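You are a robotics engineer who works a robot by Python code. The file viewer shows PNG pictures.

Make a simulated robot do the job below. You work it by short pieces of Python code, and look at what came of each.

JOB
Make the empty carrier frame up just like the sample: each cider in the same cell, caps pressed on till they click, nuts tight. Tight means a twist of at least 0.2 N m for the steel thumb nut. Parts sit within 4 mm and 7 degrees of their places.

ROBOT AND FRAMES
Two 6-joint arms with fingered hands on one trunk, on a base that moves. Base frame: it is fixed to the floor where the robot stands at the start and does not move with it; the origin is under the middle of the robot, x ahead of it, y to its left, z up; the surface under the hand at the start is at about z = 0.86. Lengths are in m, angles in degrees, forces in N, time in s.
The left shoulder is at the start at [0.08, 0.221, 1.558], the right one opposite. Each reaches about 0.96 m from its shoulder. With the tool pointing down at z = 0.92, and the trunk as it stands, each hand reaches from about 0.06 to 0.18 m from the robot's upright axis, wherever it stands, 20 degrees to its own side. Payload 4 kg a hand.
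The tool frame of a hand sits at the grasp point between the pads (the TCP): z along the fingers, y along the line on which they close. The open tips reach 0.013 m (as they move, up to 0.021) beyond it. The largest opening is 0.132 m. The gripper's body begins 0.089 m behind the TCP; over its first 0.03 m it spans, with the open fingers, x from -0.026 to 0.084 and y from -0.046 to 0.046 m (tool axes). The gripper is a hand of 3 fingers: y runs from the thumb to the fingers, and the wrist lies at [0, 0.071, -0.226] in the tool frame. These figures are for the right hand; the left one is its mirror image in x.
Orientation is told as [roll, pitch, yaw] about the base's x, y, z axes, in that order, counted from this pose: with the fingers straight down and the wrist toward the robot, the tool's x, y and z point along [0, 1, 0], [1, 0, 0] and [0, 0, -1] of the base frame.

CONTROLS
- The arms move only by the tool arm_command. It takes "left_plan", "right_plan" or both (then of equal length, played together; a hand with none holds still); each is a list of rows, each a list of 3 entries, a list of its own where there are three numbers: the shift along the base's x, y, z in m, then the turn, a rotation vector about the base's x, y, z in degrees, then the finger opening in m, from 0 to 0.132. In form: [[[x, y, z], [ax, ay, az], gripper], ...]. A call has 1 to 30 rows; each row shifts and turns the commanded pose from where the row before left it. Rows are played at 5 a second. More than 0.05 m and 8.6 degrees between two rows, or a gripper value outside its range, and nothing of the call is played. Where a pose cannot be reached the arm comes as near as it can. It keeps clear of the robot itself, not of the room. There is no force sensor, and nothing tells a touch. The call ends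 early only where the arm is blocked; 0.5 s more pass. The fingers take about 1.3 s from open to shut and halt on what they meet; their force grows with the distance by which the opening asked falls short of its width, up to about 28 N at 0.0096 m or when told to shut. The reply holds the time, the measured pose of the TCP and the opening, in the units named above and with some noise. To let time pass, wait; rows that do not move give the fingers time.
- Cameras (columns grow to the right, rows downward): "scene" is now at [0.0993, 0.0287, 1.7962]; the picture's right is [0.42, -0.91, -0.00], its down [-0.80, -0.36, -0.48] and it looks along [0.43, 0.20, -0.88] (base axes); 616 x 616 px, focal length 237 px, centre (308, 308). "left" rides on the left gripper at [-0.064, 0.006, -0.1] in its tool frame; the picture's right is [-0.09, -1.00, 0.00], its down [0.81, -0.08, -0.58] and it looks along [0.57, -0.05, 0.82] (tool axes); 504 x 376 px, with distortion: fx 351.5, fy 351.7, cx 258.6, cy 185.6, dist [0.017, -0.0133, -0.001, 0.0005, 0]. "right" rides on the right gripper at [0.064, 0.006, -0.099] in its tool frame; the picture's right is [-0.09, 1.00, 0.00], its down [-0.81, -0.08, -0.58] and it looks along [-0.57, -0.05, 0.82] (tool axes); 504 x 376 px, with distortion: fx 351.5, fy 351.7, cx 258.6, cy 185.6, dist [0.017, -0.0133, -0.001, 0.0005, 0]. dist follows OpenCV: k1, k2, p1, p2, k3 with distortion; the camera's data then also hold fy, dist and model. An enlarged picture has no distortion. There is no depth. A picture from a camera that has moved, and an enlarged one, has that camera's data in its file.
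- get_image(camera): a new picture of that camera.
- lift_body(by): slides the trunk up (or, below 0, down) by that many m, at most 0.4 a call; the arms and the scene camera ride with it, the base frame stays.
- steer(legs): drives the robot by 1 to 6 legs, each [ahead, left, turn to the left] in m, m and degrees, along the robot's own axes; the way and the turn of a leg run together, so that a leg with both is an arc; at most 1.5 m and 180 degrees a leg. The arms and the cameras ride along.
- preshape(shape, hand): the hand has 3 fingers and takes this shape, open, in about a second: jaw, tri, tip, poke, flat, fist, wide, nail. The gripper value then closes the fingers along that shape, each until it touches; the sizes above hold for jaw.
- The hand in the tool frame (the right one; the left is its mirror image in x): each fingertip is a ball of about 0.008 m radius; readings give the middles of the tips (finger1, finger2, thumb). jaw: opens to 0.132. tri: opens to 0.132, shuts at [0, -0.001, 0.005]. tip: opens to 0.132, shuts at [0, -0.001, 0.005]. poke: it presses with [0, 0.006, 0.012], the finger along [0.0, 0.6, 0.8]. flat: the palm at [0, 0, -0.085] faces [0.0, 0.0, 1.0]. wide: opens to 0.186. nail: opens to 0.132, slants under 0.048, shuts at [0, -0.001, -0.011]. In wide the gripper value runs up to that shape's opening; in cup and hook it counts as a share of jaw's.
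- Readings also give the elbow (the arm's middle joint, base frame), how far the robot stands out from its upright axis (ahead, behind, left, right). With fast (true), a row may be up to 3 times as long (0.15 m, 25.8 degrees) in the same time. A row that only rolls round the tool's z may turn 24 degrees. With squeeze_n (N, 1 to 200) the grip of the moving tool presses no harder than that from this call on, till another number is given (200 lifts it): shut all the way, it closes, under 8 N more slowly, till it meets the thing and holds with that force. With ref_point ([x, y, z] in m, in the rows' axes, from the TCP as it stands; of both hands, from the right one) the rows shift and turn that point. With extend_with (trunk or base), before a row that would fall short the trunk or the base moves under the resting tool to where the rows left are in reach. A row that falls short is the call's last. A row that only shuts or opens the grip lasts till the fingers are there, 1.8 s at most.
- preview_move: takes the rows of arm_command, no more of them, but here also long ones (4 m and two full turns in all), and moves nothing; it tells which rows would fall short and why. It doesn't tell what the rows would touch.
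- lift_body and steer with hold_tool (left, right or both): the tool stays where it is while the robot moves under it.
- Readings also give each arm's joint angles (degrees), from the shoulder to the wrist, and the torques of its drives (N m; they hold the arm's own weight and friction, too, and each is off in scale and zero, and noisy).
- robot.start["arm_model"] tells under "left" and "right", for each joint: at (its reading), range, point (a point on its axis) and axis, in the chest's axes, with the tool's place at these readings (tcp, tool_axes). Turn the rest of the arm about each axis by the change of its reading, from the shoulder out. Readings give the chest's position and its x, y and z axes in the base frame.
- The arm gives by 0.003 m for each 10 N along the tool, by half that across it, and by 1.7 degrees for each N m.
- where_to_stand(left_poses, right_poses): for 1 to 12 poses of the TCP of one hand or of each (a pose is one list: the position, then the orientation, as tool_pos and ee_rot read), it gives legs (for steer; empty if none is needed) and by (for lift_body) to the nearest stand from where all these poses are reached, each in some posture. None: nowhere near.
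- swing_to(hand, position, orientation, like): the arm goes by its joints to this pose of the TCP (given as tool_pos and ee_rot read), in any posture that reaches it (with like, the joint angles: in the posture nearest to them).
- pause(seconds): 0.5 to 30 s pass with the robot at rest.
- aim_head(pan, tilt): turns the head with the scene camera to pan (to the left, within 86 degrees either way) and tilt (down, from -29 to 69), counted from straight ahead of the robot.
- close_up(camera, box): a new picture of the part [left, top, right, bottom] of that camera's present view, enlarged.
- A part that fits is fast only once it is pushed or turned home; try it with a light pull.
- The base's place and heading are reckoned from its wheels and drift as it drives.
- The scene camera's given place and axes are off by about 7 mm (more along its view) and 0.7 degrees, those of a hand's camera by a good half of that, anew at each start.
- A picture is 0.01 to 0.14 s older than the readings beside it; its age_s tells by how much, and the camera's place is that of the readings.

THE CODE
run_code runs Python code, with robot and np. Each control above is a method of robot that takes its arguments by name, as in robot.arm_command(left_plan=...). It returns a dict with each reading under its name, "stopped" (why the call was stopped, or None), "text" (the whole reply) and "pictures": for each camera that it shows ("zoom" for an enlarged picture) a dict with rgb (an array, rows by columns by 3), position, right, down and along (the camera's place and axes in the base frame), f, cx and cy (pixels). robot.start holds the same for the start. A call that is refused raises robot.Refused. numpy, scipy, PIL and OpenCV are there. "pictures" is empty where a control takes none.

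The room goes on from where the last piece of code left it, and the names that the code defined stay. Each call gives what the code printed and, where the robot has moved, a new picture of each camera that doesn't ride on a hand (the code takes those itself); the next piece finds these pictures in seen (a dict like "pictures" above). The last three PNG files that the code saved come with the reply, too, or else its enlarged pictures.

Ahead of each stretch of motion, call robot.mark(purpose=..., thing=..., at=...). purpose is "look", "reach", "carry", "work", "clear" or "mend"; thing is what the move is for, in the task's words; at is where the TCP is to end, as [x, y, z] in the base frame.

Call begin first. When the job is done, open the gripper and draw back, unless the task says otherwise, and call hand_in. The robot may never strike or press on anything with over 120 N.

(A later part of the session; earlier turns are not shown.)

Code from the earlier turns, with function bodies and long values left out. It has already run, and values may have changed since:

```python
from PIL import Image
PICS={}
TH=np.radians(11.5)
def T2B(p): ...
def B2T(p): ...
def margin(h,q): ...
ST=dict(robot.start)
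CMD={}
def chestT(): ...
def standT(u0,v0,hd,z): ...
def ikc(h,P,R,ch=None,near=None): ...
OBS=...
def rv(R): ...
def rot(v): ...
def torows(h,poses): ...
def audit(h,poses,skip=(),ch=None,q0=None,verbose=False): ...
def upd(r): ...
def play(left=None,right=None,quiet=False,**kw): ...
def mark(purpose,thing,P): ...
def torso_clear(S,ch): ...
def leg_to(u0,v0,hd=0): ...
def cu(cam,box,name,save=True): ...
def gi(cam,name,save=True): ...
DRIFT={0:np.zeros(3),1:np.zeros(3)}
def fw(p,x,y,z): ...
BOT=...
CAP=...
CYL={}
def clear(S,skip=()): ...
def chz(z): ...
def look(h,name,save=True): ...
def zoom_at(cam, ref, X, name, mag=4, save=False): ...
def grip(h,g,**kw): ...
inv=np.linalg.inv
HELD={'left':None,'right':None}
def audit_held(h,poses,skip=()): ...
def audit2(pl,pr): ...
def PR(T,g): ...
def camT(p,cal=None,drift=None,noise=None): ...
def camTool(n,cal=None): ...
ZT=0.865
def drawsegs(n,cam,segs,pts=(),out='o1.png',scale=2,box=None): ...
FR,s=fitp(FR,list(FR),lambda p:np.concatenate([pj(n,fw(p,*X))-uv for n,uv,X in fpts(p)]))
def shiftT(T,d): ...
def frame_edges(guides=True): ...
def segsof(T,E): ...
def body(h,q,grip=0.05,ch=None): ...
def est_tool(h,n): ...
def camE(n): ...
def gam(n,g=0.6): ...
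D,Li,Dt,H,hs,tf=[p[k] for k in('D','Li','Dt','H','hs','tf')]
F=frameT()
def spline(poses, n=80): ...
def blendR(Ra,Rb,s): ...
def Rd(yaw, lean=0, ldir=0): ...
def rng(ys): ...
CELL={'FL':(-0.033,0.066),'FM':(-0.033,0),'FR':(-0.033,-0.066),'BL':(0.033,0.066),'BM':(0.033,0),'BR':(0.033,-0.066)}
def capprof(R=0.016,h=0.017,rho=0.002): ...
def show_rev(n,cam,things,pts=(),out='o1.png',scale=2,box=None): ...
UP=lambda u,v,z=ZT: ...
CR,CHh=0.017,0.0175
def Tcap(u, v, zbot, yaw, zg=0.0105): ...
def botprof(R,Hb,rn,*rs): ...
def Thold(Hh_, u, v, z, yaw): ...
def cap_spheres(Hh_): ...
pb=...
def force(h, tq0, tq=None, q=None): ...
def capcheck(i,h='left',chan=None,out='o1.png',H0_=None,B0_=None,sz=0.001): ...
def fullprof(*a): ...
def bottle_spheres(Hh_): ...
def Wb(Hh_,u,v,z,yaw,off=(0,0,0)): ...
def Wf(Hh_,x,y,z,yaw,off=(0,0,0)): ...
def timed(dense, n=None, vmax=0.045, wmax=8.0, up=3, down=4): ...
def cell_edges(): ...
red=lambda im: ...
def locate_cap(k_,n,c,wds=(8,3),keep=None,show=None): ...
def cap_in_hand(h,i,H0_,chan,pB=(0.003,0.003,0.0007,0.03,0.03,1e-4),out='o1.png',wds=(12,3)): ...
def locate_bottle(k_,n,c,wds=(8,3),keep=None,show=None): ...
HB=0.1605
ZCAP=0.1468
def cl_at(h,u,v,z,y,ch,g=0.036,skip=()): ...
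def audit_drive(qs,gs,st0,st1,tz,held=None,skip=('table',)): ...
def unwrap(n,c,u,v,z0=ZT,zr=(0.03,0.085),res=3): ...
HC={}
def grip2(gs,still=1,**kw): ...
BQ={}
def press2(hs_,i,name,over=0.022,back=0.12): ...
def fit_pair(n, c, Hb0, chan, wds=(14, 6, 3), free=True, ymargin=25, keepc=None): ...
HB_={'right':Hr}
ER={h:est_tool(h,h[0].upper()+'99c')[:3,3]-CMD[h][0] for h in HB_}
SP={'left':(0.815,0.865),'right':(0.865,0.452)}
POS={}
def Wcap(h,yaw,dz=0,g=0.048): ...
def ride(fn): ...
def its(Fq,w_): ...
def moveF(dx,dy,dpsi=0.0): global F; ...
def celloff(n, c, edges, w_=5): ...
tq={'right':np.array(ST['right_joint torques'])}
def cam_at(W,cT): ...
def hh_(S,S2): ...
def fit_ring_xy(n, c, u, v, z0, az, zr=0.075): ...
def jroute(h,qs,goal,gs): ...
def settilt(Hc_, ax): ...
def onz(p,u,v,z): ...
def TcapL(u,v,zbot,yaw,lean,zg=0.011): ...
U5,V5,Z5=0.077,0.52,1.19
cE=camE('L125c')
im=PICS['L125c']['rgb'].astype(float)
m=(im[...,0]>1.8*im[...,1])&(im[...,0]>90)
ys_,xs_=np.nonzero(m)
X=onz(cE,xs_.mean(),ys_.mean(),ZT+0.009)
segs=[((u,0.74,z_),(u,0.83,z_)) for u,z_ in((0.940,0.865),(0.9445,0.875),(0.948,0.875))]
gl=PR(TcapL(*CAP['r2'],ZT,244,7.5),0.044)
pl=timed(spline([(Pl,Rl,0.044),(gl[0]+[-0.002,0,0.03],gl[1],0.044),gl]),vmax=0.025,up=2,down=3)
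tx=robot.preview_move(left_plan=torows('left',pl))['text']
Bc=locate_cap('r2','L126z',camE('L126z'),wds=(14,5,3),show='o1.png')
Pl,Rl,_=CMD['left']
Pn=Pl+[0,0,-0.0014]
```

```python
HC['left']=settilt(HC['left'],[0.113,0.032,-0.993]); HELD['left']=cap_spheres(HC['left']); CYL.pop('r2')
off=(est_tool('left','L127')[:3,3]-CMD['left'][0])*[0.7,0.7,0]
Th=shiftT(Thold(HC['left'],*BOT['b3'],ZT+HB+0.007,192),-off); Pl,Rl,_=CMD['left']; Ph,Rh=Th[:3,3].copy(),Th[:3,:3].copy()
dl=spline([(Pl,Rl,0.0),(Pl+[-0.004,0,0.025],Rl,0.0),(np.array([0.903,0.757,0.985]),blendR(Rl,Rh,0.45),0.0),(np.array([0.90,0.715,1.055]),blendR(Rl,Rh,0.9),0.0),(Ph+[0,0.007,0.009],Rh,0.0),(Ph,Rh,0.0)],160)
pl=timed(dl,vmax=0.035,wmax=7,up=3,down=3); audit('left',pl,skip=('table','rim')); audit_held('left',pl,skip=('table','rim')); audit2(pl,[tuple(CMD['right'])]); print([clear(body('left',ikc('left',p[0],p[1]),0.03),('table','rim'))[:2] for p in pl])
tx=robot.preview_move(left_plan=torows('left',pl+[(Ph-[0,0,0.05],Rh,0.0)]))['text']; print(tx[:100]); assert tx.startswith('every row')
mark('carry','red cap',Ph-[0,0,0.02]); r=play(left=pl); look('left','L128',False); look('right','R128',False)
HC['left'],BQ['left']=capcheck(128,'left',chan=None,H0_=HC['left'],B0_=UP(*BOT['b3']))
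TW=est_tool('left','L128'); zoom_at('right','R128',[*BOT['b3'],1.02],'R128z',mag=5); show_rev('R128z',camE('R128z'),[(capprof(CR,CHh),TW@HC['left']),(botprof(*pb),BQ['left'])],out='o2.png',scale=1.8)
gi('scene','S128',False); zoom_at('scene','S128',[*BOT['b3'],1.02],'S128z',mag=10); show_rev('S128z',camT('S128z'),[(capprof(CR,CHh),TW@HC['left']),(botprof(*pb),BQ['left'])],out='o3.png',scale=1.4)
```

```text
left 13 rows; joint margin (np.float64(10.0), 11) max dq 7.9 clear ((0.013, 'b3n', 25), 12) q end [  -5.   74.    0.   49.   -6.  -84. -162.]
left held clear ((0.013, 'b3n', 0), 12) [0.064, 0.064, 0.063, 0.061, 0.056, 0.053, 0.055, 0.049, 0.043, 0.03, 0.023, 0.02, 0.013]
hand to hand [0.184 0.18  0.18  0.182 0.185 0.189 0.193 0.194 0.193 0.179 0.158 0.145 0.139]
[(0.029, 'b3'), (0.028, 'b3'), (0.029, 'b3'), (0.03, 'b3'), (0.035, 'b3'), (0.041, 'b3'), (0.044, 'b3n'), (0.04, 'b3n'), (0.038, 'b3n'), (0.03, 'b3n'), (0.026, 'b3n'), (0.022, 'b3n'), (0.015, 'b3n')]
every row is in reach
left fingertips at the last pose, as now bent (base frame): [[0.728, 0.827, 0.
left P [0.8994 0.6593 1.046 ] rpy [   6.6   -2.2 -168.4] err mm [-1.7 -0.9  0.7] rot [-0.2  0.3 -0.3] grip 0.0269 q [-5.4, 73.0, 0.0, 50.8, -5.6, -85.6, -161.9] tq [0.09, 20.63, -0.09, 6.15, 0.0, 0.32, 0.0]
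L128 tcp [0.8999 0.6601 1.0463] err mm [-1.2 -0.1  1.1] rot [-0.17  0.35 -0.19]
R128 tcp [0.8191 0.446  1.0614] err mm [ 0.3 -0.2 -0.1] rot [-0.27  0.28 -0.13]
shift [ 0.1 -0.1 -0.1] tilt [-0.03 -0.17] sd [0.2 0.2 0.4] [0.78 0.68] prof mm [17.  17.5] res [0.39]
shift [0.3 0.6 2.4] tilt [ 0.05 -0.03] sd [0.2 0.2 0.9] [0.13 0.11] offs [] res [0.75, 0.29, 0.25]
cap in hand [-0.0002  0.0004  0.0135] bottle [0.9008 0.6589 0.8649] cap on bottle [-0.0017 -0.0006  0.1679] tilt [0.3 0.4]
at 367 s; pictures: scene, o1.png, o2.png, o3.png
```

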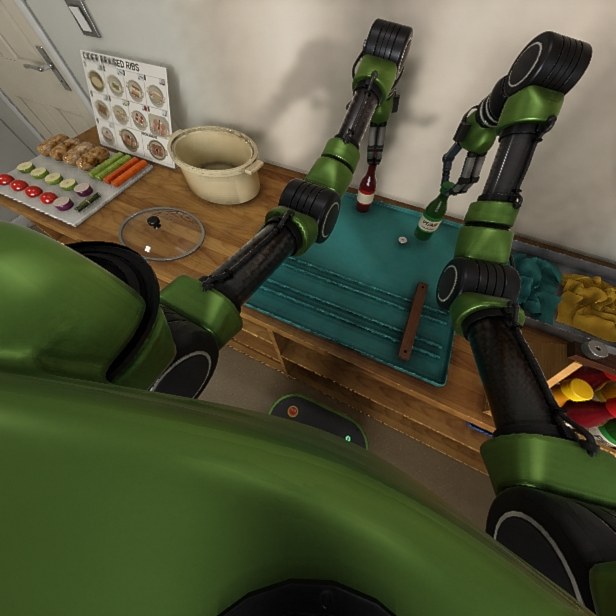

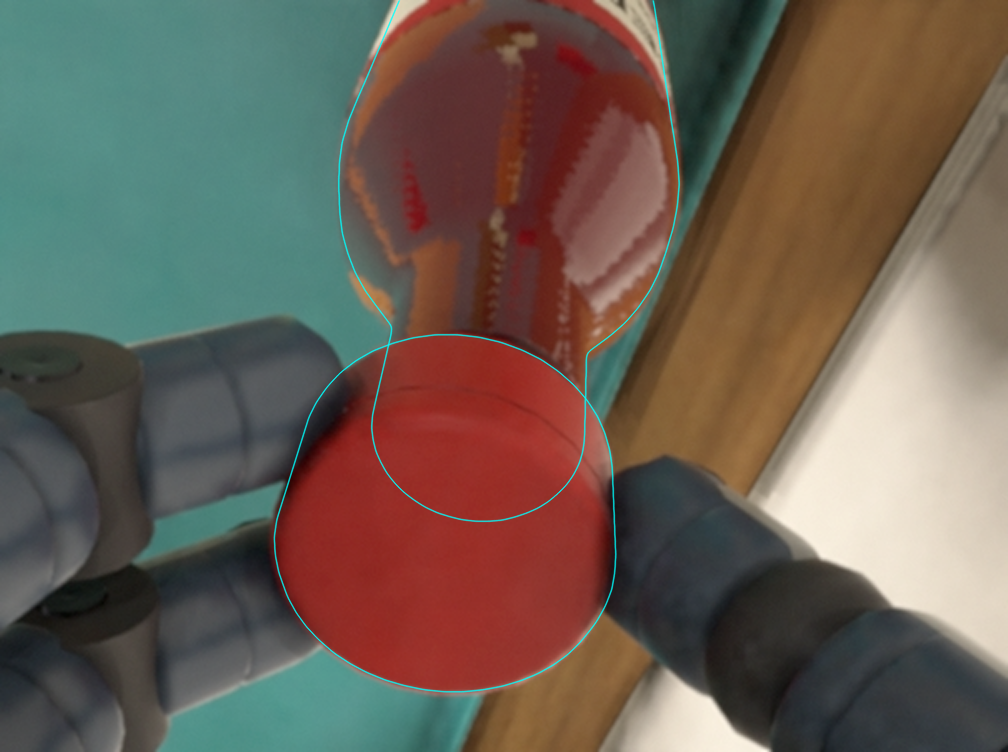

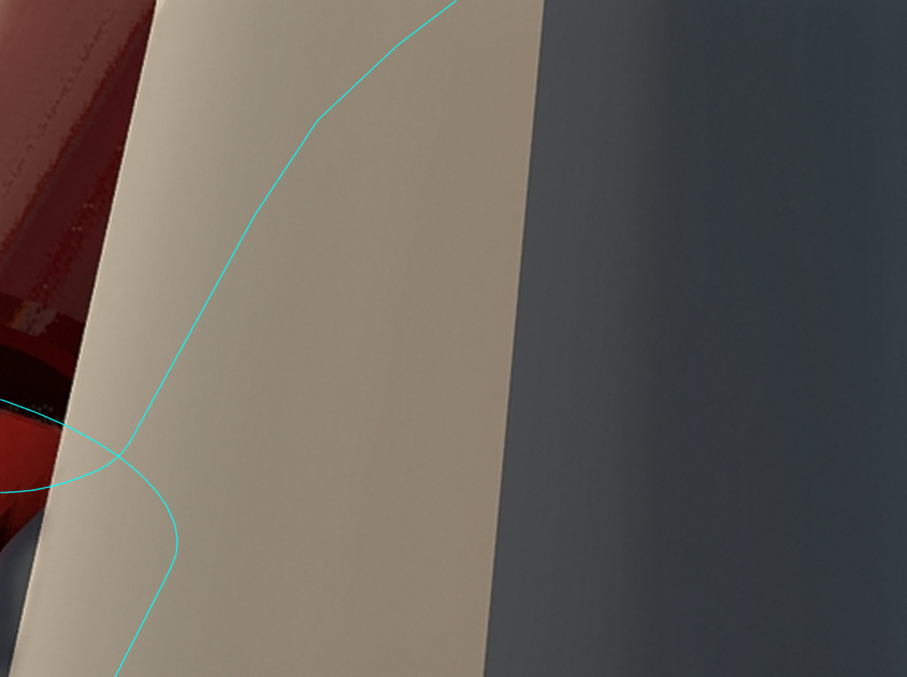

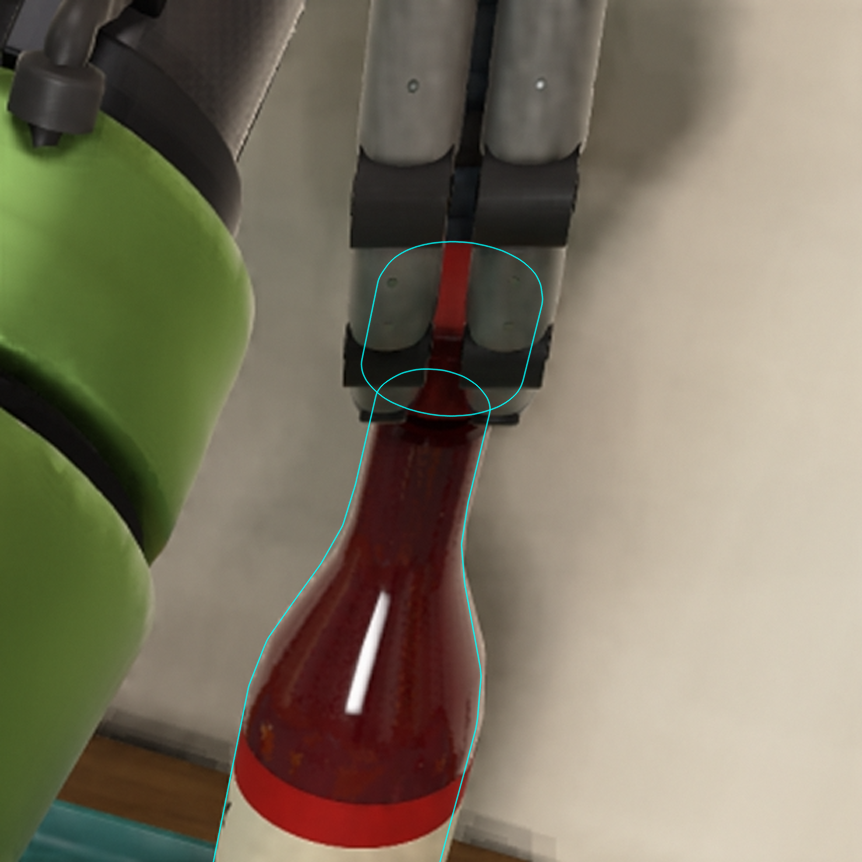

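```python
tq2,I2=press2(('left',),128,'red cap')
if tq2 is not None:
    cu('left',[120,0,400,240],'L128cz',False); TW=est_tool('left','L128c')
    Hq,zq,E=fit_pair('L128cz',camTool('L128cz'),HC['left']@UP(0,0,-ZCAP+0.001),None,wds=(10,5,3,2)); print((TW@Hq)[:3,2:].T); show_rev('L128cz',camTool('L128cz'),[(capprof(CR,CHh),Hq@UP(0,0,zq)),(botprof(*pb),Hq)],pts=E,out='o1.png',scale=1.5)
    gi('scene','S129',False); zoom_at('scene','S129',[*BOT['b3'],0.95],'S129z',mag=7); show_rev('S129z',camT('S129z'),[(capprof(CR,CHh),TW@Hq@UP(0,0,zq)),(botprof(*pb),TW@Hq)],out='o2.png',scale=1.4)
```

```text
L128a tcp [0.901  0.6602 1.0282] err mm [-1.8 -0.6 -0.3] rot [-0.17  0.4  -0.17]
left on neck [-0.0003 -0.0003 -0.0015]
L128b tcp [0.9012 0.6585 1.0218] err mm [-0.5 -2.4 19.3] rot [-0.2  -0.73 -0.11]
left pressed [-0.6  0.3 22.3] [ 0.0007 -0.0014  0.0187]
L128c tcp [0.9029 0.6584 1.0328] err mm [ 0.1 -2.4 -0.7] rot [-0.22  0.33 -0.22]
left pull [ 0.6 -0.4 -4.5]
L128cz foot in hand [-0.0129 -0.0059  0.1603] axis [ 0.0878  0.0407 -0.9953] cap at 0.1473 +- 0.0006 res [0.27, 0.85, 0.22, 0.22]
[[-0.0079  0.0265  0.9996]
 [ 0.9036  0.653   0.8716]]
at 371 s; pictures: scene, o1.png, o2.png
```

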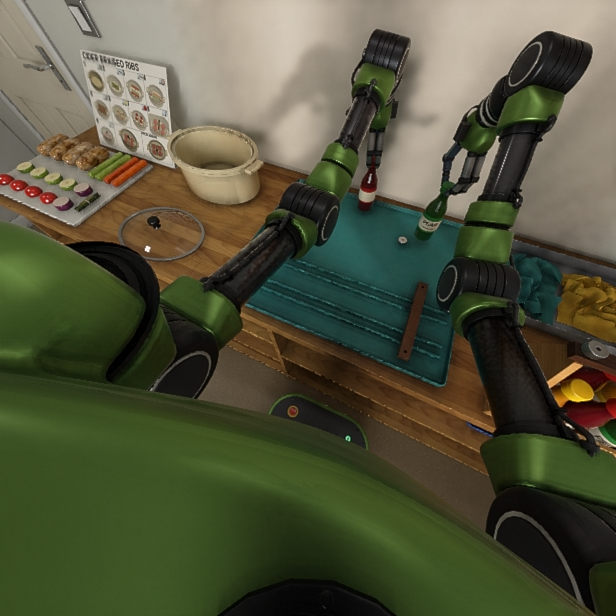

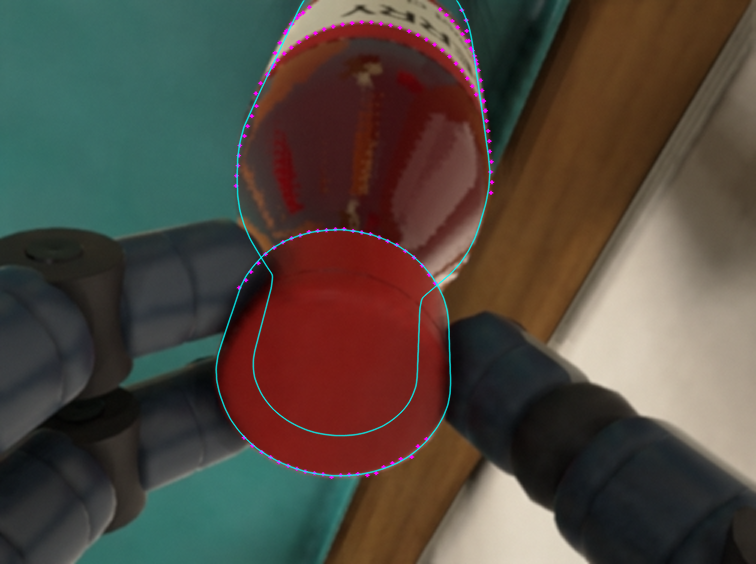

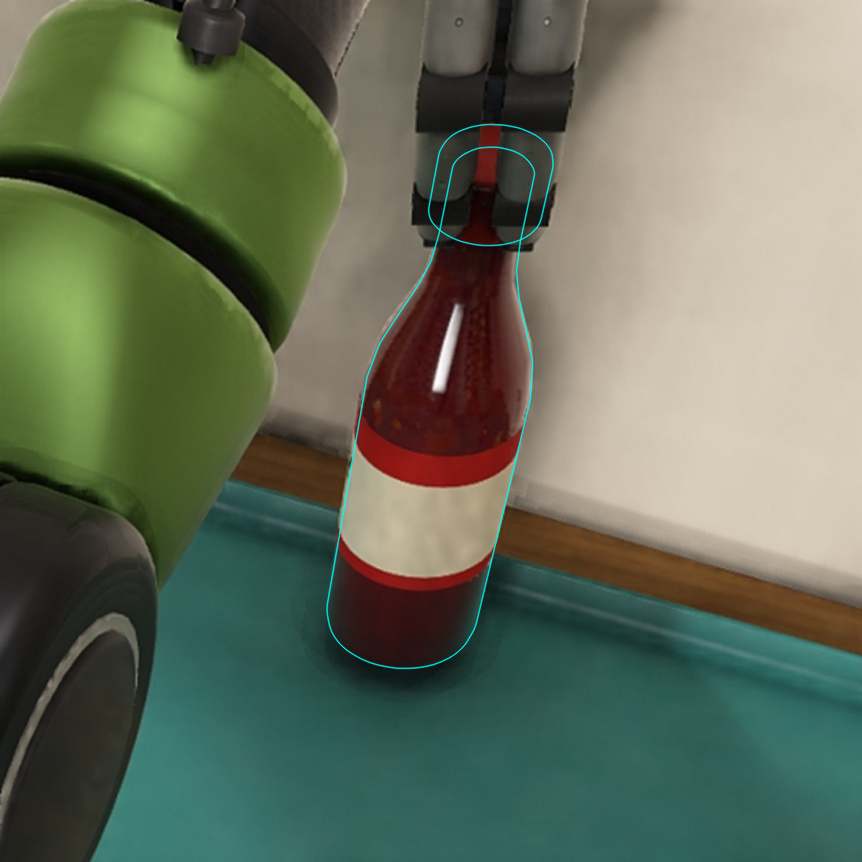

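```python
HB_['left']=Hq; HELD['left']=bottle_spheres(Hq); CYL.pop('b3'); CYL.pop('b3n'); ER['left']=TW[:3,3]-CMD['left'][0]
Image.fromarray(unwrap('L128cz',camE('L128cz'),*(TW@Hq@[0,0,0.063,1])[:2],z0=(TW@Hq)[2,3],zr=(0.05,0.08))[:,:600]).resize((1200,192)).save('o1.png')
def qrange(h,P,ch,mm=4):
    out=[]
    for y in range(0,360,10):
        q=ikc(h,P,Rd(y),ch)
        if q is not None and margin(h,q)>=mm and torso_clear(body(h,q,0.04,ch),ch)>0: out.append(y)
    return rng(out)
zN=FR['z0']+H+0.014+0.013
for nm,s in(('L',1),('R',-1)):
    u,v,_=fw(FR,0,s*0.102,0)
    for h in('left','right'):
        for u0,v0 in((0.076,-0.1),(0.076,0.0),(0.076,0.1),(0.076,0.2),(0.076,0.3),(0.0,-0.1),(0.0,0.0),(0.0,0.1),(-0.05,0.1),(-0.1,0.0)):
            print(nm,h,u0,v0,'|',qrange(h,[u,v,zN],standT(u0,v0,0,1.585)))
```

```text
L left 0.076 -0.1 | -
L left 0.076 0.0 | 60-70
L left 0.076 0.1 | 40-110 200-230
L left 0.076 0.2 | 0-110 140-250
L left 0.076 0.3 | 70-110 130-170
L left 0.0 -0.1 | 70-130 220-240
L left 0.0 0.0 | 50-130 160-240
L left 0.0 0.1 | 30-120 150-250
L left -0.05 0.1 | 30-130 160-250
L left -0.1 0.0 | 20-140 170-280
L right 0.076 -0.1 | -
L right 0.076 0.0 | 220-280
L right 0.076 0.1 | 110-170 200-260
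L right 0.076 0.2 | 90-150 190-250
L right 0.076 0.3 | 80-140 170-230
L right 0.0 -0.1 | 120-150 230-300
L right 0.0 0.0 | 110-130 210-280
L right 0.0 0.1 | 100-170 200-270
L right -0.05 0.1 | 100-170 200-270
L right -0.1 0.0 | 100-180 210-290
R left 0.076 -0.1 | 40-100 210-230
R left 0.076 0.0 | 0-110 140-250
R left 0.076 0.1 | 70-110 130-170
R left 0.076 0.2 | -
R left 0.076 0.3 | -
R left 0.0 -0.1 | 30-120 150-240
R left 0.0 0.0 | 50-120 150-210
R left 0.0 0.1 | -
R left -0.05 0.1 | -
R left -0.1 0.0 | 150-150
R right 0.076 -0.1 | 110-170 200-260
R right 0.076 0.0 | 90-150 190-250
R right 0.076 0.1 | 80-140 170-230
R right 0.076 0.2 | 60-130 160-230
R right 0.076 0.3 | 50-120 150-220
R right 0.0 -0.1 | 100-170 200-270
R right 0.0 0.0 | 90-160 190-250
R right 0.0 0.1 | 80-140 180-240
R right -0.05 0.1 | 70-150 180-250
R right -0.1 0.0 | 80-160 190-270
at 371 s; pictures: o1.png
```

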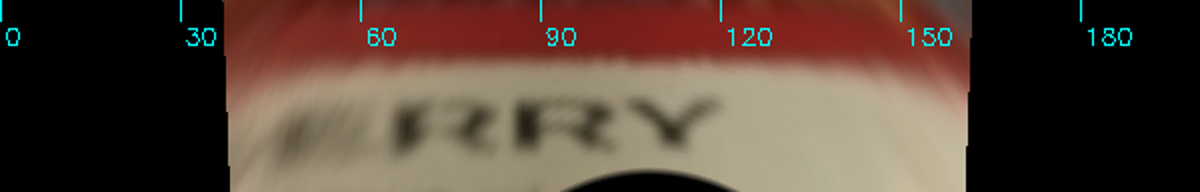

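```python
Z=1.41; print([np.round(ikc(h,*CMD[h][:2],chz(Z))) for h in('left','right')])
cm={h:list(CMD[h]) for h in CMD}; c0,_=chestT(); mark('carry','berry cider',[0.77,0.65,1.025])
r=robot.lift_body(by=Z-c0[2],hold_tool='both'); upd(r); print(r['stopped'],chestT()[0],r['clock'])
for h,ch_ in(('left',None),('right',None)):
    n=h[0].upper()+'130'; look(h,n,False); cu(h,[120,0,400,240] if h=='left' else [130,0,410,260],n+'z',False); TW=est_tool(h,n)
    HB_[h],zq,E=fit_pair(n+'z',camTool(n+'z'),HB_[h],None,wds=(6,3,2),free=False); HELD[h]=bottle_spheres(HB_[h]); ER[h]=TW[:3,3]-CMD[h][0]; print(h,(TW@HB_[h])[:3,2:].T,ER[h])
HL,HR=HB_['left'],HB_['right']; SP['left']=(0.775,0.655)
for y in(260,265,270): W=Wb(HL,*SP['left'],ZT,y); q=ikc('left',W[0],W[1]); print(y,np.round(q),margin('left',q))
for y in(185,188,191): T_=Tcap(*SP['left'],ZT+ZCAP,y); q=ikc('left',T_[:3,3],T_[:3,:3]); print(y,np.round(q),margin('left',q))
```

```text
[array([  -5.,   58.,    0.,   40.,   -7.,  -60., -159.]), array([-11.,  47.,   0.,  67.,  15., -80., 159.])]
None [0.0839 0.5151 1.4046] 374.4
L130 tcp [0.9021 0.6594 1.0306] err mm [-0.6 -1.4 -3. ] rot [-0.19  0.42 -0.23]
L130z foot in hand [-0.0113 -0.0058  0.1598] axis [ 0.0771  0.0405 -0.9962] cap at 0.1468 +- 0.0 res [0.24, 0.56, 0.2, 0.28]
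left [[-0.0082  0.037   0.9993]
 [ 0.9031  0.6521  0.871 ]] [-0.0006 -0.0016 -0.0025]
R130 tcp [0.8199 0.4457 1.0596] err mm [ 1.1 -0.5 -1.9] rot [-0.33  0.13  0.01]
R130z foot in hand [ 0.001  -0.0034  0.1607] axis [-0.023   0.0424 -0.9988] cap at 0.1468 +- 0.0 res [0.21, 0.47, 0.26, 0.29]
right [[0.0146 0.0111 0.9998]
 [0.8127 0.4443 0.8989]] [ 0.0006 -0.0004 -0.002 ]
260 [ -13.   41.    0.   73.  -40. -107. -100.] 7.880878616843432
265 [ -13.   42.    0.   71.  -41. -110.  -96.] 5.427611428574195
270 [ -13.   43.    0.   69.  -41. -112.  -91.] 2.972973710551841
185 [  -9.   35.    0.   85.   -9.  -82. -168.] 4.133373902147326
188 [  -9.   35.    0.   85.  -11.  -82. -165.] 7.034160952179377
191 [ -10.   35.    0.   85.  -13.  -83. -162.] 9.918303948310864
at 374 s; pictures: scene, 807_zoom.png, 809_zoom.png
```

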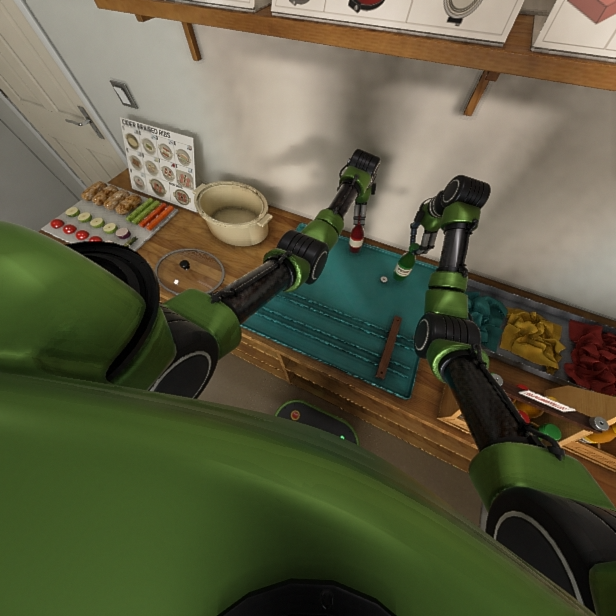

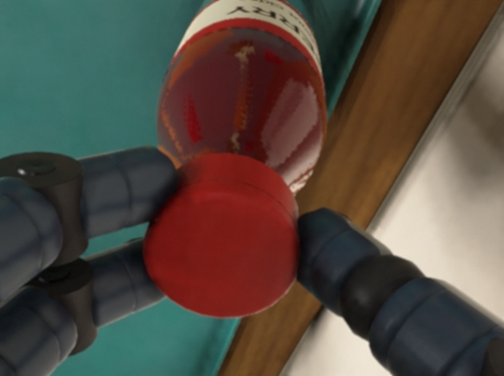

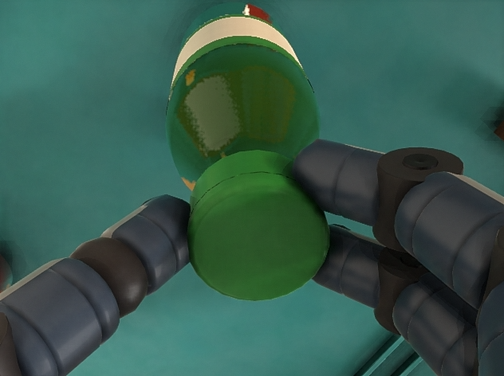

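```python
SP['left']=(0.80,0.655); U6,V6,Z6=0.076,0.10,1.575; ch6=standT(U6,V6,0,Z6); c0,_=chestT(); dS=ch6[0]-c0; print(dS)
u,v,_=fw(FR,*CELL['FM'],0); print([cl_at('left',u,v,z_,y,ch6,0.036) for z_,y in((1.032,222),(1.11,222),(1.21,205))])
u,v,_=fw(FR,*CELL['FR'],0); print([cl_at('right',u,v,z_,y,ch6,0.036) for z_,y in((1.032,208),(1.032,211),(1.11,208),(1.21,200))])
eL=ER['left']*[1,1,0.6]; Pl,Rl,_=CMD['left']; Pr,Rr,_=CMD['right']
dl=spline([(Pl,Rl,0.0),Wb(HL,0.865,0.654,ZT+0.015,218,eL),Wb(HL,0.812,0.655,ZT+0.012,254,eL),Wb(HL,*SP['left'],ZT+0.005,263,eL)])
pl=timed(dl,vmax=0.025,wmax=8,up=2,down=3)+[Wb(HL,*SP['left'],ZT+z_,263,eL) for z_ in(0.001,-0.0015)]
wR=Wb(HR,0.685,0.35,0.908,209); pr=timed(spline([(Pr,Rr,0.0),Wb(HR,0.76,0.40,0.905,212),wR]),n=len(pl),up=3,down=3)
for h,p in(('left',pl),('right',pr)): audit(h,p,skip=('table',)); audit_held(h,p,skip=('table',))
audit2(pl,pr); tx=robot.preview_move(left_plan=torows('left',pl),right_plan=torows('right',pr))['text']; print(tx[:100])
```

```text
[-0.0042 -0.4171  0.1704]
[(19, 0.021, 'pBMn', 0.021, -95, -74), (8, 0.063, 'frame', 0.018, -106, -84), (6, 0.121, 'frame', 0.017, -108, -108)]
[(31, 0.004, 'frame', 0.006, -83, 123), (29, 0.003, 'frame', 0.008, -85, 121), (19, 0.035, 'frame', 0.018, -95, 131), (7, 0.099, 'frame', 0.046, -107, 148)]
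left 14 rows; joint margin (np.float64(9.1), 11) max dq 7.8 clear ((0.048, 'wall', 35), 0) q end [ -13.   46.    0.   64.  -40. -105.  -95.]
left held clear ((0.018, 'rim', 2), 0) [0.018, 0.026, 0.037, 0.049, 0.06, 0.071, 0.082, 0.093, 0.103, 0.111, 0.116, 0.118, 0.118, 0.118]
right 14 rows; joint margin (np.float64(10.2), 13) max dq 3.9 clear ((0.037, 'sampleH', 10), 11) q end [ -2.  27.   0. 106.  17. -99. 162.]
right held clear ((0.027, 'nut1', 4), 0) [0.027, 0.029, 0.035, 0.042, 0.051, 0.062, 0.073, 0.086, 0.081, 0.072, 0.064, 0.059, 0.055, 0.053]
hand to hand [0.136 0.134 0.13  0.13  0.131 0.133 0.136 0.139 0.143 0.149 0.155 0.162 0.166 0.168]
every row is in reach
left fingertips at the last pose, as now bent (base frame): [[0.642, 0.781, 1.
at 374 s; pictures: scene
```

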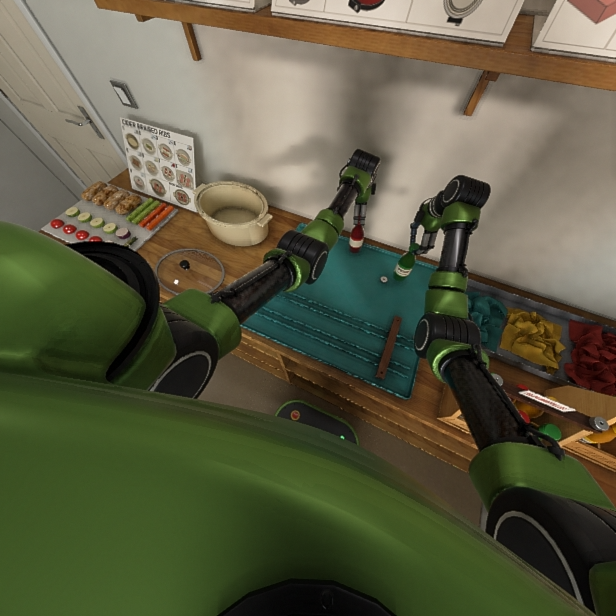

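```python
tq['left']=np.array(ST['left_joint torques']); r=play(left=pl,right=pr)
def pairfit(h,i,H0_,o=None,wds=(8,4,2)):
    n=f'{h[0].upper()}{i}'; look(h,n,False); cu(h,[100,0,400,224] if h=='left' else [110,0,410,224],n+'z',False); TW_=est_tool(h,n)
    if callable(H0_): H0_=H0_(TW_)
    HB_[h],zq,E=fit_pair(n+'z',camTool(n+'z'),H0_,None,wds=wds,free=False); ER[h]=TW_[:3,3]-CMD[h][0]; B_=TW_@HB_[h]; print(h,'world axis, foot',B_[:3,2],B_[:3,3],'err',ER[h],'cap in hand',(HB_[h]@UP(0,0,ZCAP))[:3,3])
    if o: show_rev(gam(n+'z',0.7),camTool(n+'z'),[(fullprof(),HB_[h])],pts=E,out=o,scale=1.4)
    return B_
B_=pairfit('left',131,HL,'o1.png'); print(force('left',tq['left']))
```

```text
left P [0.7982 0.6542 1.0241] rpy [  4.3  -2.6 -97.2] err mm [-1.3 -3.2 -1.1] rot [-0.3  0.2 -0.1] grip 0.0257 q [-12.8, 45.6, 0.0, 65.2, -39.5, -106.2, -95.7] tq [0.08, 18.26, -0.11, 6.42, -0.65, -0.1, 0.14]
right P [0.6888 0.3485 1.0679] rpy [  -1.2   -2.8 -151. ] err mm [-0.5 -0.8 -0.7] rot [-0.3  0.3 -0. ] grip 0.0266 q [-2.6, 27.3, 0.0, 106.7, 16.6, -99.5, 162.0] tq [-3.44, 13.1, -0.31, 8.81, -0.14, 0.42, 0.03]
L131 tcp [0.7999 0.654  1.0248] err mm [ 0.3 -3.4 -0.5] rot [-0.31  0.11 -0.16]
L131z foot in hand [-0.0086 -0.0058  0.1598] axis [ 0.0601  0.0397 -0.9974] cap at 0.1468 +- 0.0 res [0.58, 0.75, 0.17, 0.25]
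left world axis, foot [-0.0144  0.0079  0.9999] [0.8023 0.6522 0.8644] err [-0.0005 -0.0033 -0.0008] cap in hand [0.0002 0.     0.0134]
[ 2.4 -2.8  4.1]
at 378 s; pictures: scene, o1.png
```

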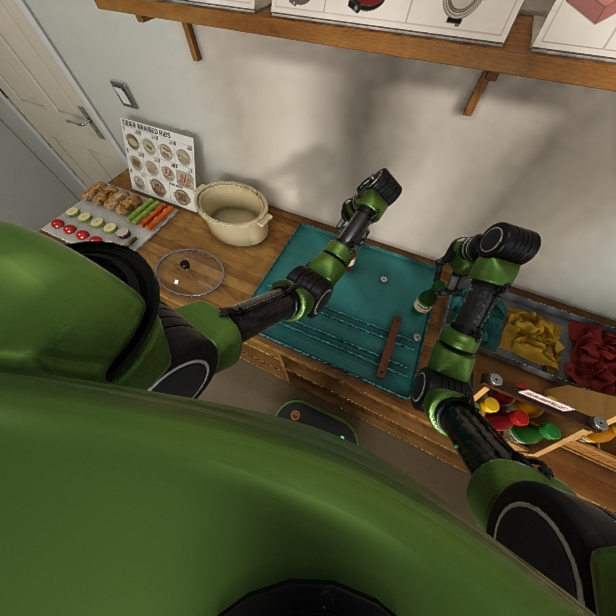

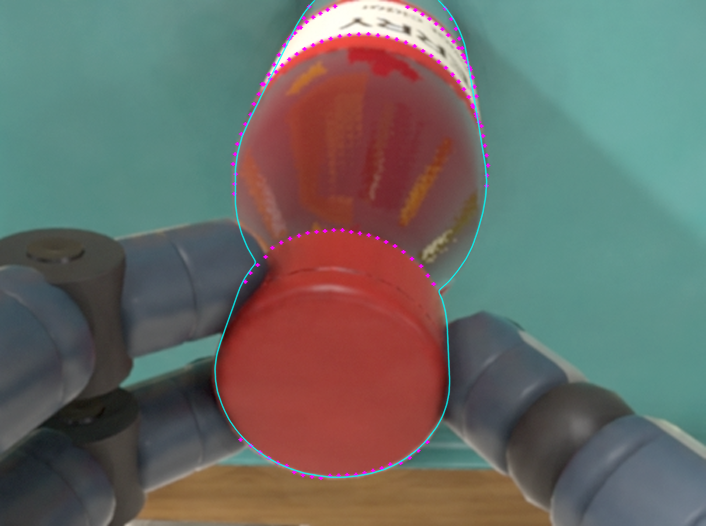

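```python
mark('clear','berry cider',CMD['left'][0]); grip('left',0.048)
B_=pairfit('left',132,lambda TW_:inv(TW_)@UP(*B_[:2,3])); POS['left']=(B_@[0,0,0.155,1])[:3]
ys=np.interp(np.cumsum([0.5,1,1,1,1,1,1,1,1,0.5])/9,[0,1],[263,188]); ER['left']=ER['left']*1.3
pl=[Wcap('left',y,-0.002) for y in ys]; R_0=Wcap('left',263)[1]; dR=rv(CMD['left'][1]@R_0.T)
pl=[(P,rot(dR*max(0,1-(i+1)/6))@R,g) for i,(P,R,g) in enumerate(pl)]; print([round(float(np.linalg.norm(r_[1])),1) for r_ in torows('left',pl)],np.round(pl[0][0]-CMD['left'][0],4)); audit('left',pl,skip=('table',))
mark('reach','berry cider',pl[-1][0]); r=play(left=pl)
B_=pairfit('left',133,lambda TW_:inv(TW_)@UP(*POS['left'][:2]),'o1.png')
gi('scene','S133',False); zoom_at('scene','S133',[*POS['left'][:2],0.94],'S133z',mag=7); Image.fromarray(np.vstack([unwrap(n_,c_,*POS['left'][:2],zr=(0.05,0.08))[:,180:780] for n_,c_ in(('S133z',camT('S133z')),('L133z',camE('L133z')))])).resize((1200,384)).save('o2.png')
```

```text
clock 379.9 grip 0.0491 [[-0.0114, 0.0322, 0.0056], [0.0109, 0.0335, 0.0047], [-0.0006, -0.0332, 0.0037]]
L132 tcp [0.7983 0.6553 1.0255] err mm [-1.3 -2.1  0.2] rot [-0.27  0.16 -0.1 ]
L132z foot in hand [-0.0086 -0.006   0.1603] axis [ 0.0787  0.0459 -0.9958] cap at 0.1468 +- 0.0 res [0.49, 0.64, 0.04, 0.27]
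left world axis, foot [0.003 0.    1.   ] [0.8014 0.6529 0.8647] err [-0.0016 -0.0027  0.0001] cap in hand [0.0029 0.0007 0.0141]
[4.2, 8.4, 8.4, 8.4, 8.4, 8.4, 8.3, 8.3, 8.3, 4.2] [ 0.0037 -0.0013 -0.0006]
left 10 rows; joint margin (np.float64(7.3), 9) max dq 8.2 clear ((0.113, 'brk', 18), 0) q end [  -9.   39.    0.   76.  -11.  -78. -165.]
left P [0.8028 0.6521 1.0254] rpy [  -0.2   -2.1 -172.2] err mm [-1.3 -3.   0.7] rot [ 0.1  0.6 -0.2] grip 0.0491 q [-9.0, 38.8, 0.0, 77.7, -10.5, -79.8, -164.9] tq [0.24, 16.75, 0.17, 6.3, -0.12, 0.26, -0.04]
L133 tcp [0.8037 0.6535 1.0239] err mm [-0.5 -1.6 -0.8] rot [ 0.12  0.61 -0.14]
L133z foot in hand [ 0.0016 -0.004   0.1603] axis [-0.0011  0.0361 -0.9993] cap at 0.1468 +- 0.0 res [0.27, 0.68, 0.13, 0.26]
left world axis, foot [ 0.0008 -0.0024  1.    ] [0.8016 0.6516 0.8643] err [-0.0009 -0.0023 -0.    ] cap in hand [0.0014 0.0013 0.0136]
at 382 s; pictures: scene, o1.png, o2.png
```

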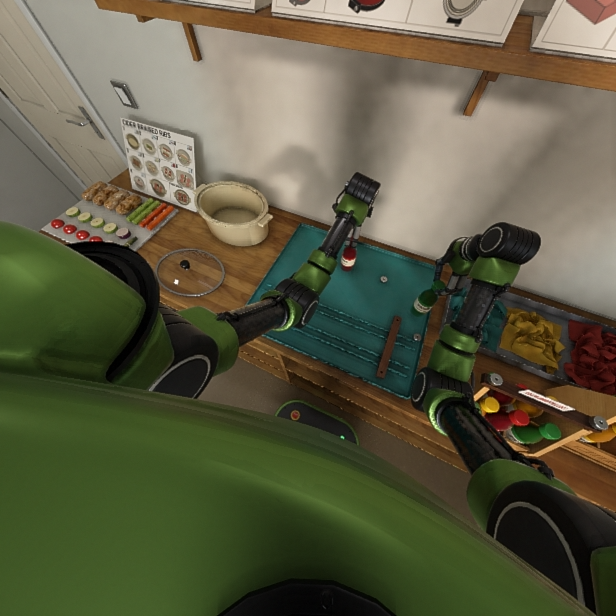

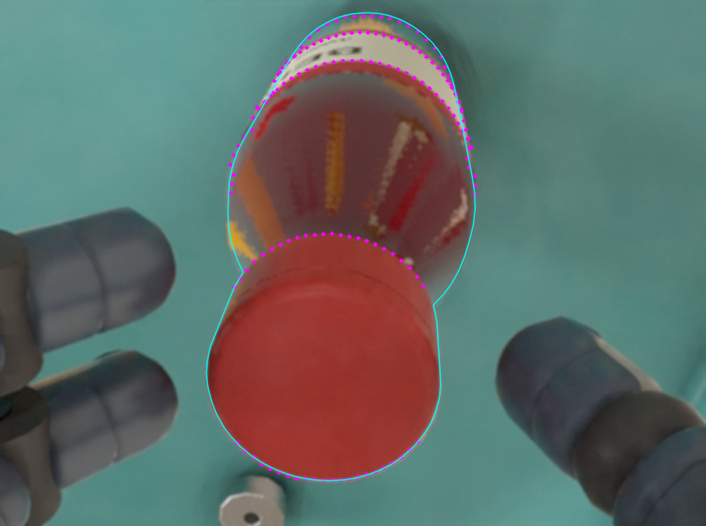

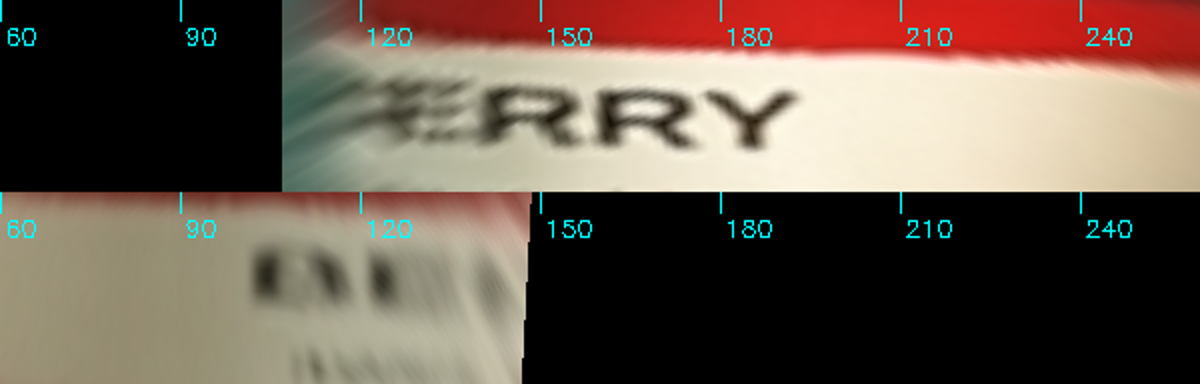

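```python
r=grip2({'left':0.0},squeeze_n=20); HL=HB_['left']; HELD['left']=bottle_spheres(HL); Pl,Rl,_=CMD['left']
wL=(np.array([0.712,0.575,1.066]),Rd(203)@rot([-1.5,0,0]),0.0)
pl=timed(spline([(Pl,Rl,0.0),(Pl+[-0.003,-0.002,0.015],Rl,0.0),(np.array([0.765,0.62,1.058]),blendR(Rl,wL[1],0.5),0.0),wL]),vmax=0.03,up=2,down=3)
ql=audit('left',pl,skip=('table',)); audit_held('left',pl,skip=('table',)); audit2(pl,[tuple(CMD['right'])]); qr=np.array(ST['right_joint angles'])
audit_drive({'left':ql,'right':qr},{'left':0.03,'right':0.03},(U5,V5),(U6,V6),Z6)
mark('carry','berry and pear ciders',Wf(HL,-0.033,0,0.01,219)[0]); r=play(left=pl); B_=pairfit('left',134,HL,'o1.png'); assert B_[2,3]>0.895
c0,_=chestT(); r=ride(lambda:robot.lift_body(by=Z6-c0[2])); ql,qr=[np.array(ST[h+'_joint angles']) for h in('left','right')]
audit_drive({'left':ql,'right':qr},{'left':0.03,'right':0.03},(U5,V5),(U6,V6),chestT()[0][2]); print(leg_to(U6,V6))
```

```text
left grip 0.0275 [[-0.0117, 0.0213, 0.0052], [0.0117, 0.0221, 0.0051], [-0.0002, -0.0198, 0.0025]]
left 8 rows; joint margin (np.float64(7.2), 0) max dq 4.1 clear ((0.143, 'wall', 35), 0) q end [ -21.   33.    0.   95.  -26.  -97. -147.]
left held clear ((0.078, 'nut1', 10), 5) [0.116, 0.113, 0.099, 0.087, 0.08, 0.078, 0.078, 0.078]
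hand to hand [0.207 0.201 0.183 0.163 0.145 0.133 0.125 0.121]
left drive clear ((0.061, 'shelf', 19), np.float64(0.0))
right drive clear ((0.077, 'shelf', 19), np.float64(0.0))
left P [0.7116 0.5716 1.0669] rpy [   0.1   -2.  -157.3] err mm [-0.4 -3.4  0.9] rot [-0.3  0.4 -0.3] grip 0.0263 q [-20.8, 33.1, 0.0, 95.9, -25.3, -98.2, -147.1] tq [-0.17, 16.77, 0.03, 7.22, -0.37, 0.29, -0.02]
L134 tcp [0.7125 0.5725 1.066 ] err mm [ 0.5 -2.5  0. ] rot [-0.34  0.4  -0.32]
L134z foot in hand [-0.0011 -0.0059  0.1603] axis [ 0.0154  0.0526 -0.9985] cap at 0.1468 +- 0.0 res [0.22, 0.64, 0.23, 0.24]
left world axis, foot [-0.0112 -0.019   0.9998] [0.7121 0.5728 0.9061] err [ 0.     -0.003   0.0005] cap in hand [0.0012 0.0018 0.0137]
left meas-cmd [ 1.  -2.7 -2.7] 0.0264
right meas-cmd [ 1.3 -1.2 -4.6] 0.026
None [0.0808 0.5135 1.5773]
left drive clear ((0.063, 'shelf', 19), np.float64(0.0))
right drive clear ((0.078, 'shelf', 19), np.float64(0.0))
[0.0003005081310370404, -0.4144818872674863, -0.1999999999999993]
at 389 s; pictures: scene, o1.png
```

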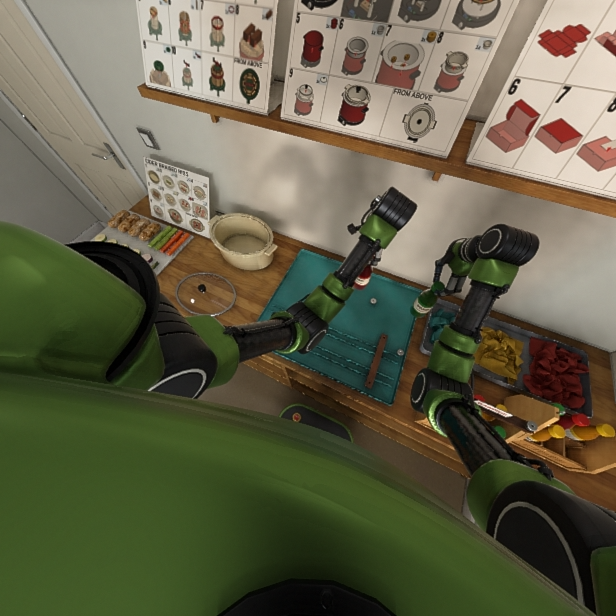

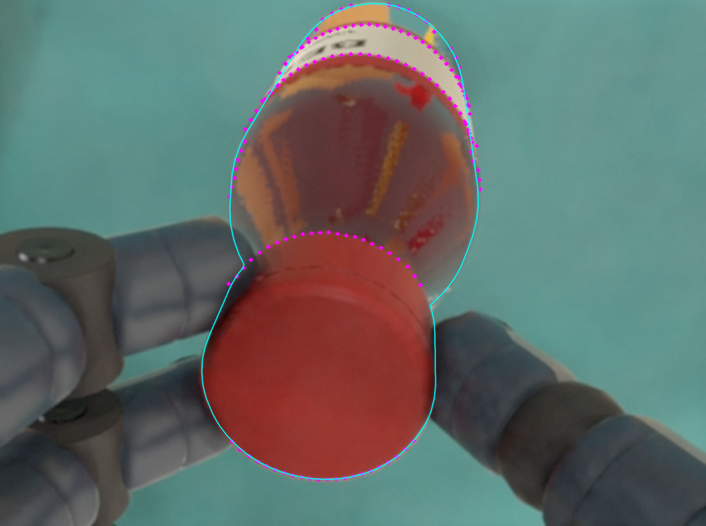

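```python
r=ride(lambda:robot.steer(legs=[leg_to(U6,V6)])); x,y,a=ST['robot x, y, heading']; print(B2T([x,y,0])[:2],a-np.degrees(TH),r['clock'])
STAND=6; DRIFT[6]=np.zeros(3); gi('scene','S135',False); zoom_at('scene','S135',fw(FR,0,0,0.1),'S135z',mag=4.5)
for h,o in(('left',None),('right','o2.png')):
    pairfit(h,135,HB_[h],o,wds=(10,5,2)); CMD[h][0]=CMD[h][0]+ER[h]; ER[h]=np.zeros(3); HELD[h]=bottle_spheres(HB_[h])
drawsegs('S135z',camT('S135z'),segsof(F,cell_edges()+frame_edges(False)),out='o1.png',scale=1.6); drawsegs('R135',camE('R135'),segsof(F,cell_edges()),out='o3.png',scale=2);
```

```text
left meas-cmd [-1.3 -2.1 -0.7] 0.0258
right meas-cmd [-0.4 -1.5 -2.5] 0.026
None [0.0853 0.0955 1.5773]
[0.0756 0.0975] -0.09999999999999964 397.4
L135 tcp [0.7148 0.1576 1.2364] err mm [-0.3  1.3 -1.3] rot [-0.45  0.45 -0.3 ]
L135z foot in hand [ 0.0008 -0.0028  0.1604] axis [ 0.0027  0.028  -0.9996] cap at 0.1468 +- 0.0 res [0.14, 0.44, 0.25, 0.19]
left world axis, foot [0.0074 0.0015 1.    ] [0.7119 0.1538 1.0764] err [-0.0008 -0.0004 -0.001 ] cap in hand [0.0012 0.0014 0.0136]
R135 tcp [ 0.6925 -0.0665  1.2376] err mm [ 0.5  2.8 -2.4] rot [-0.41  0.33  0.09]
R135z foot in hand [ 0.002  -0.0028  0.1603] axis [-0.0295  0.0393 -0.9988] cap at 0.1468 +- 0.0 res [0.35, 0.63, 0.25, 0.35]
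right world axis, foot [0.0045 0.0112 0.9999] [ 0.687  -0.0698  1.0773] err [ 0.      0.0006 -0.0025] cap in hand [-0.0023  0.0029  0.0137]
at 398 s; pictures: scene, o2.png, o1.png, o3.png
```

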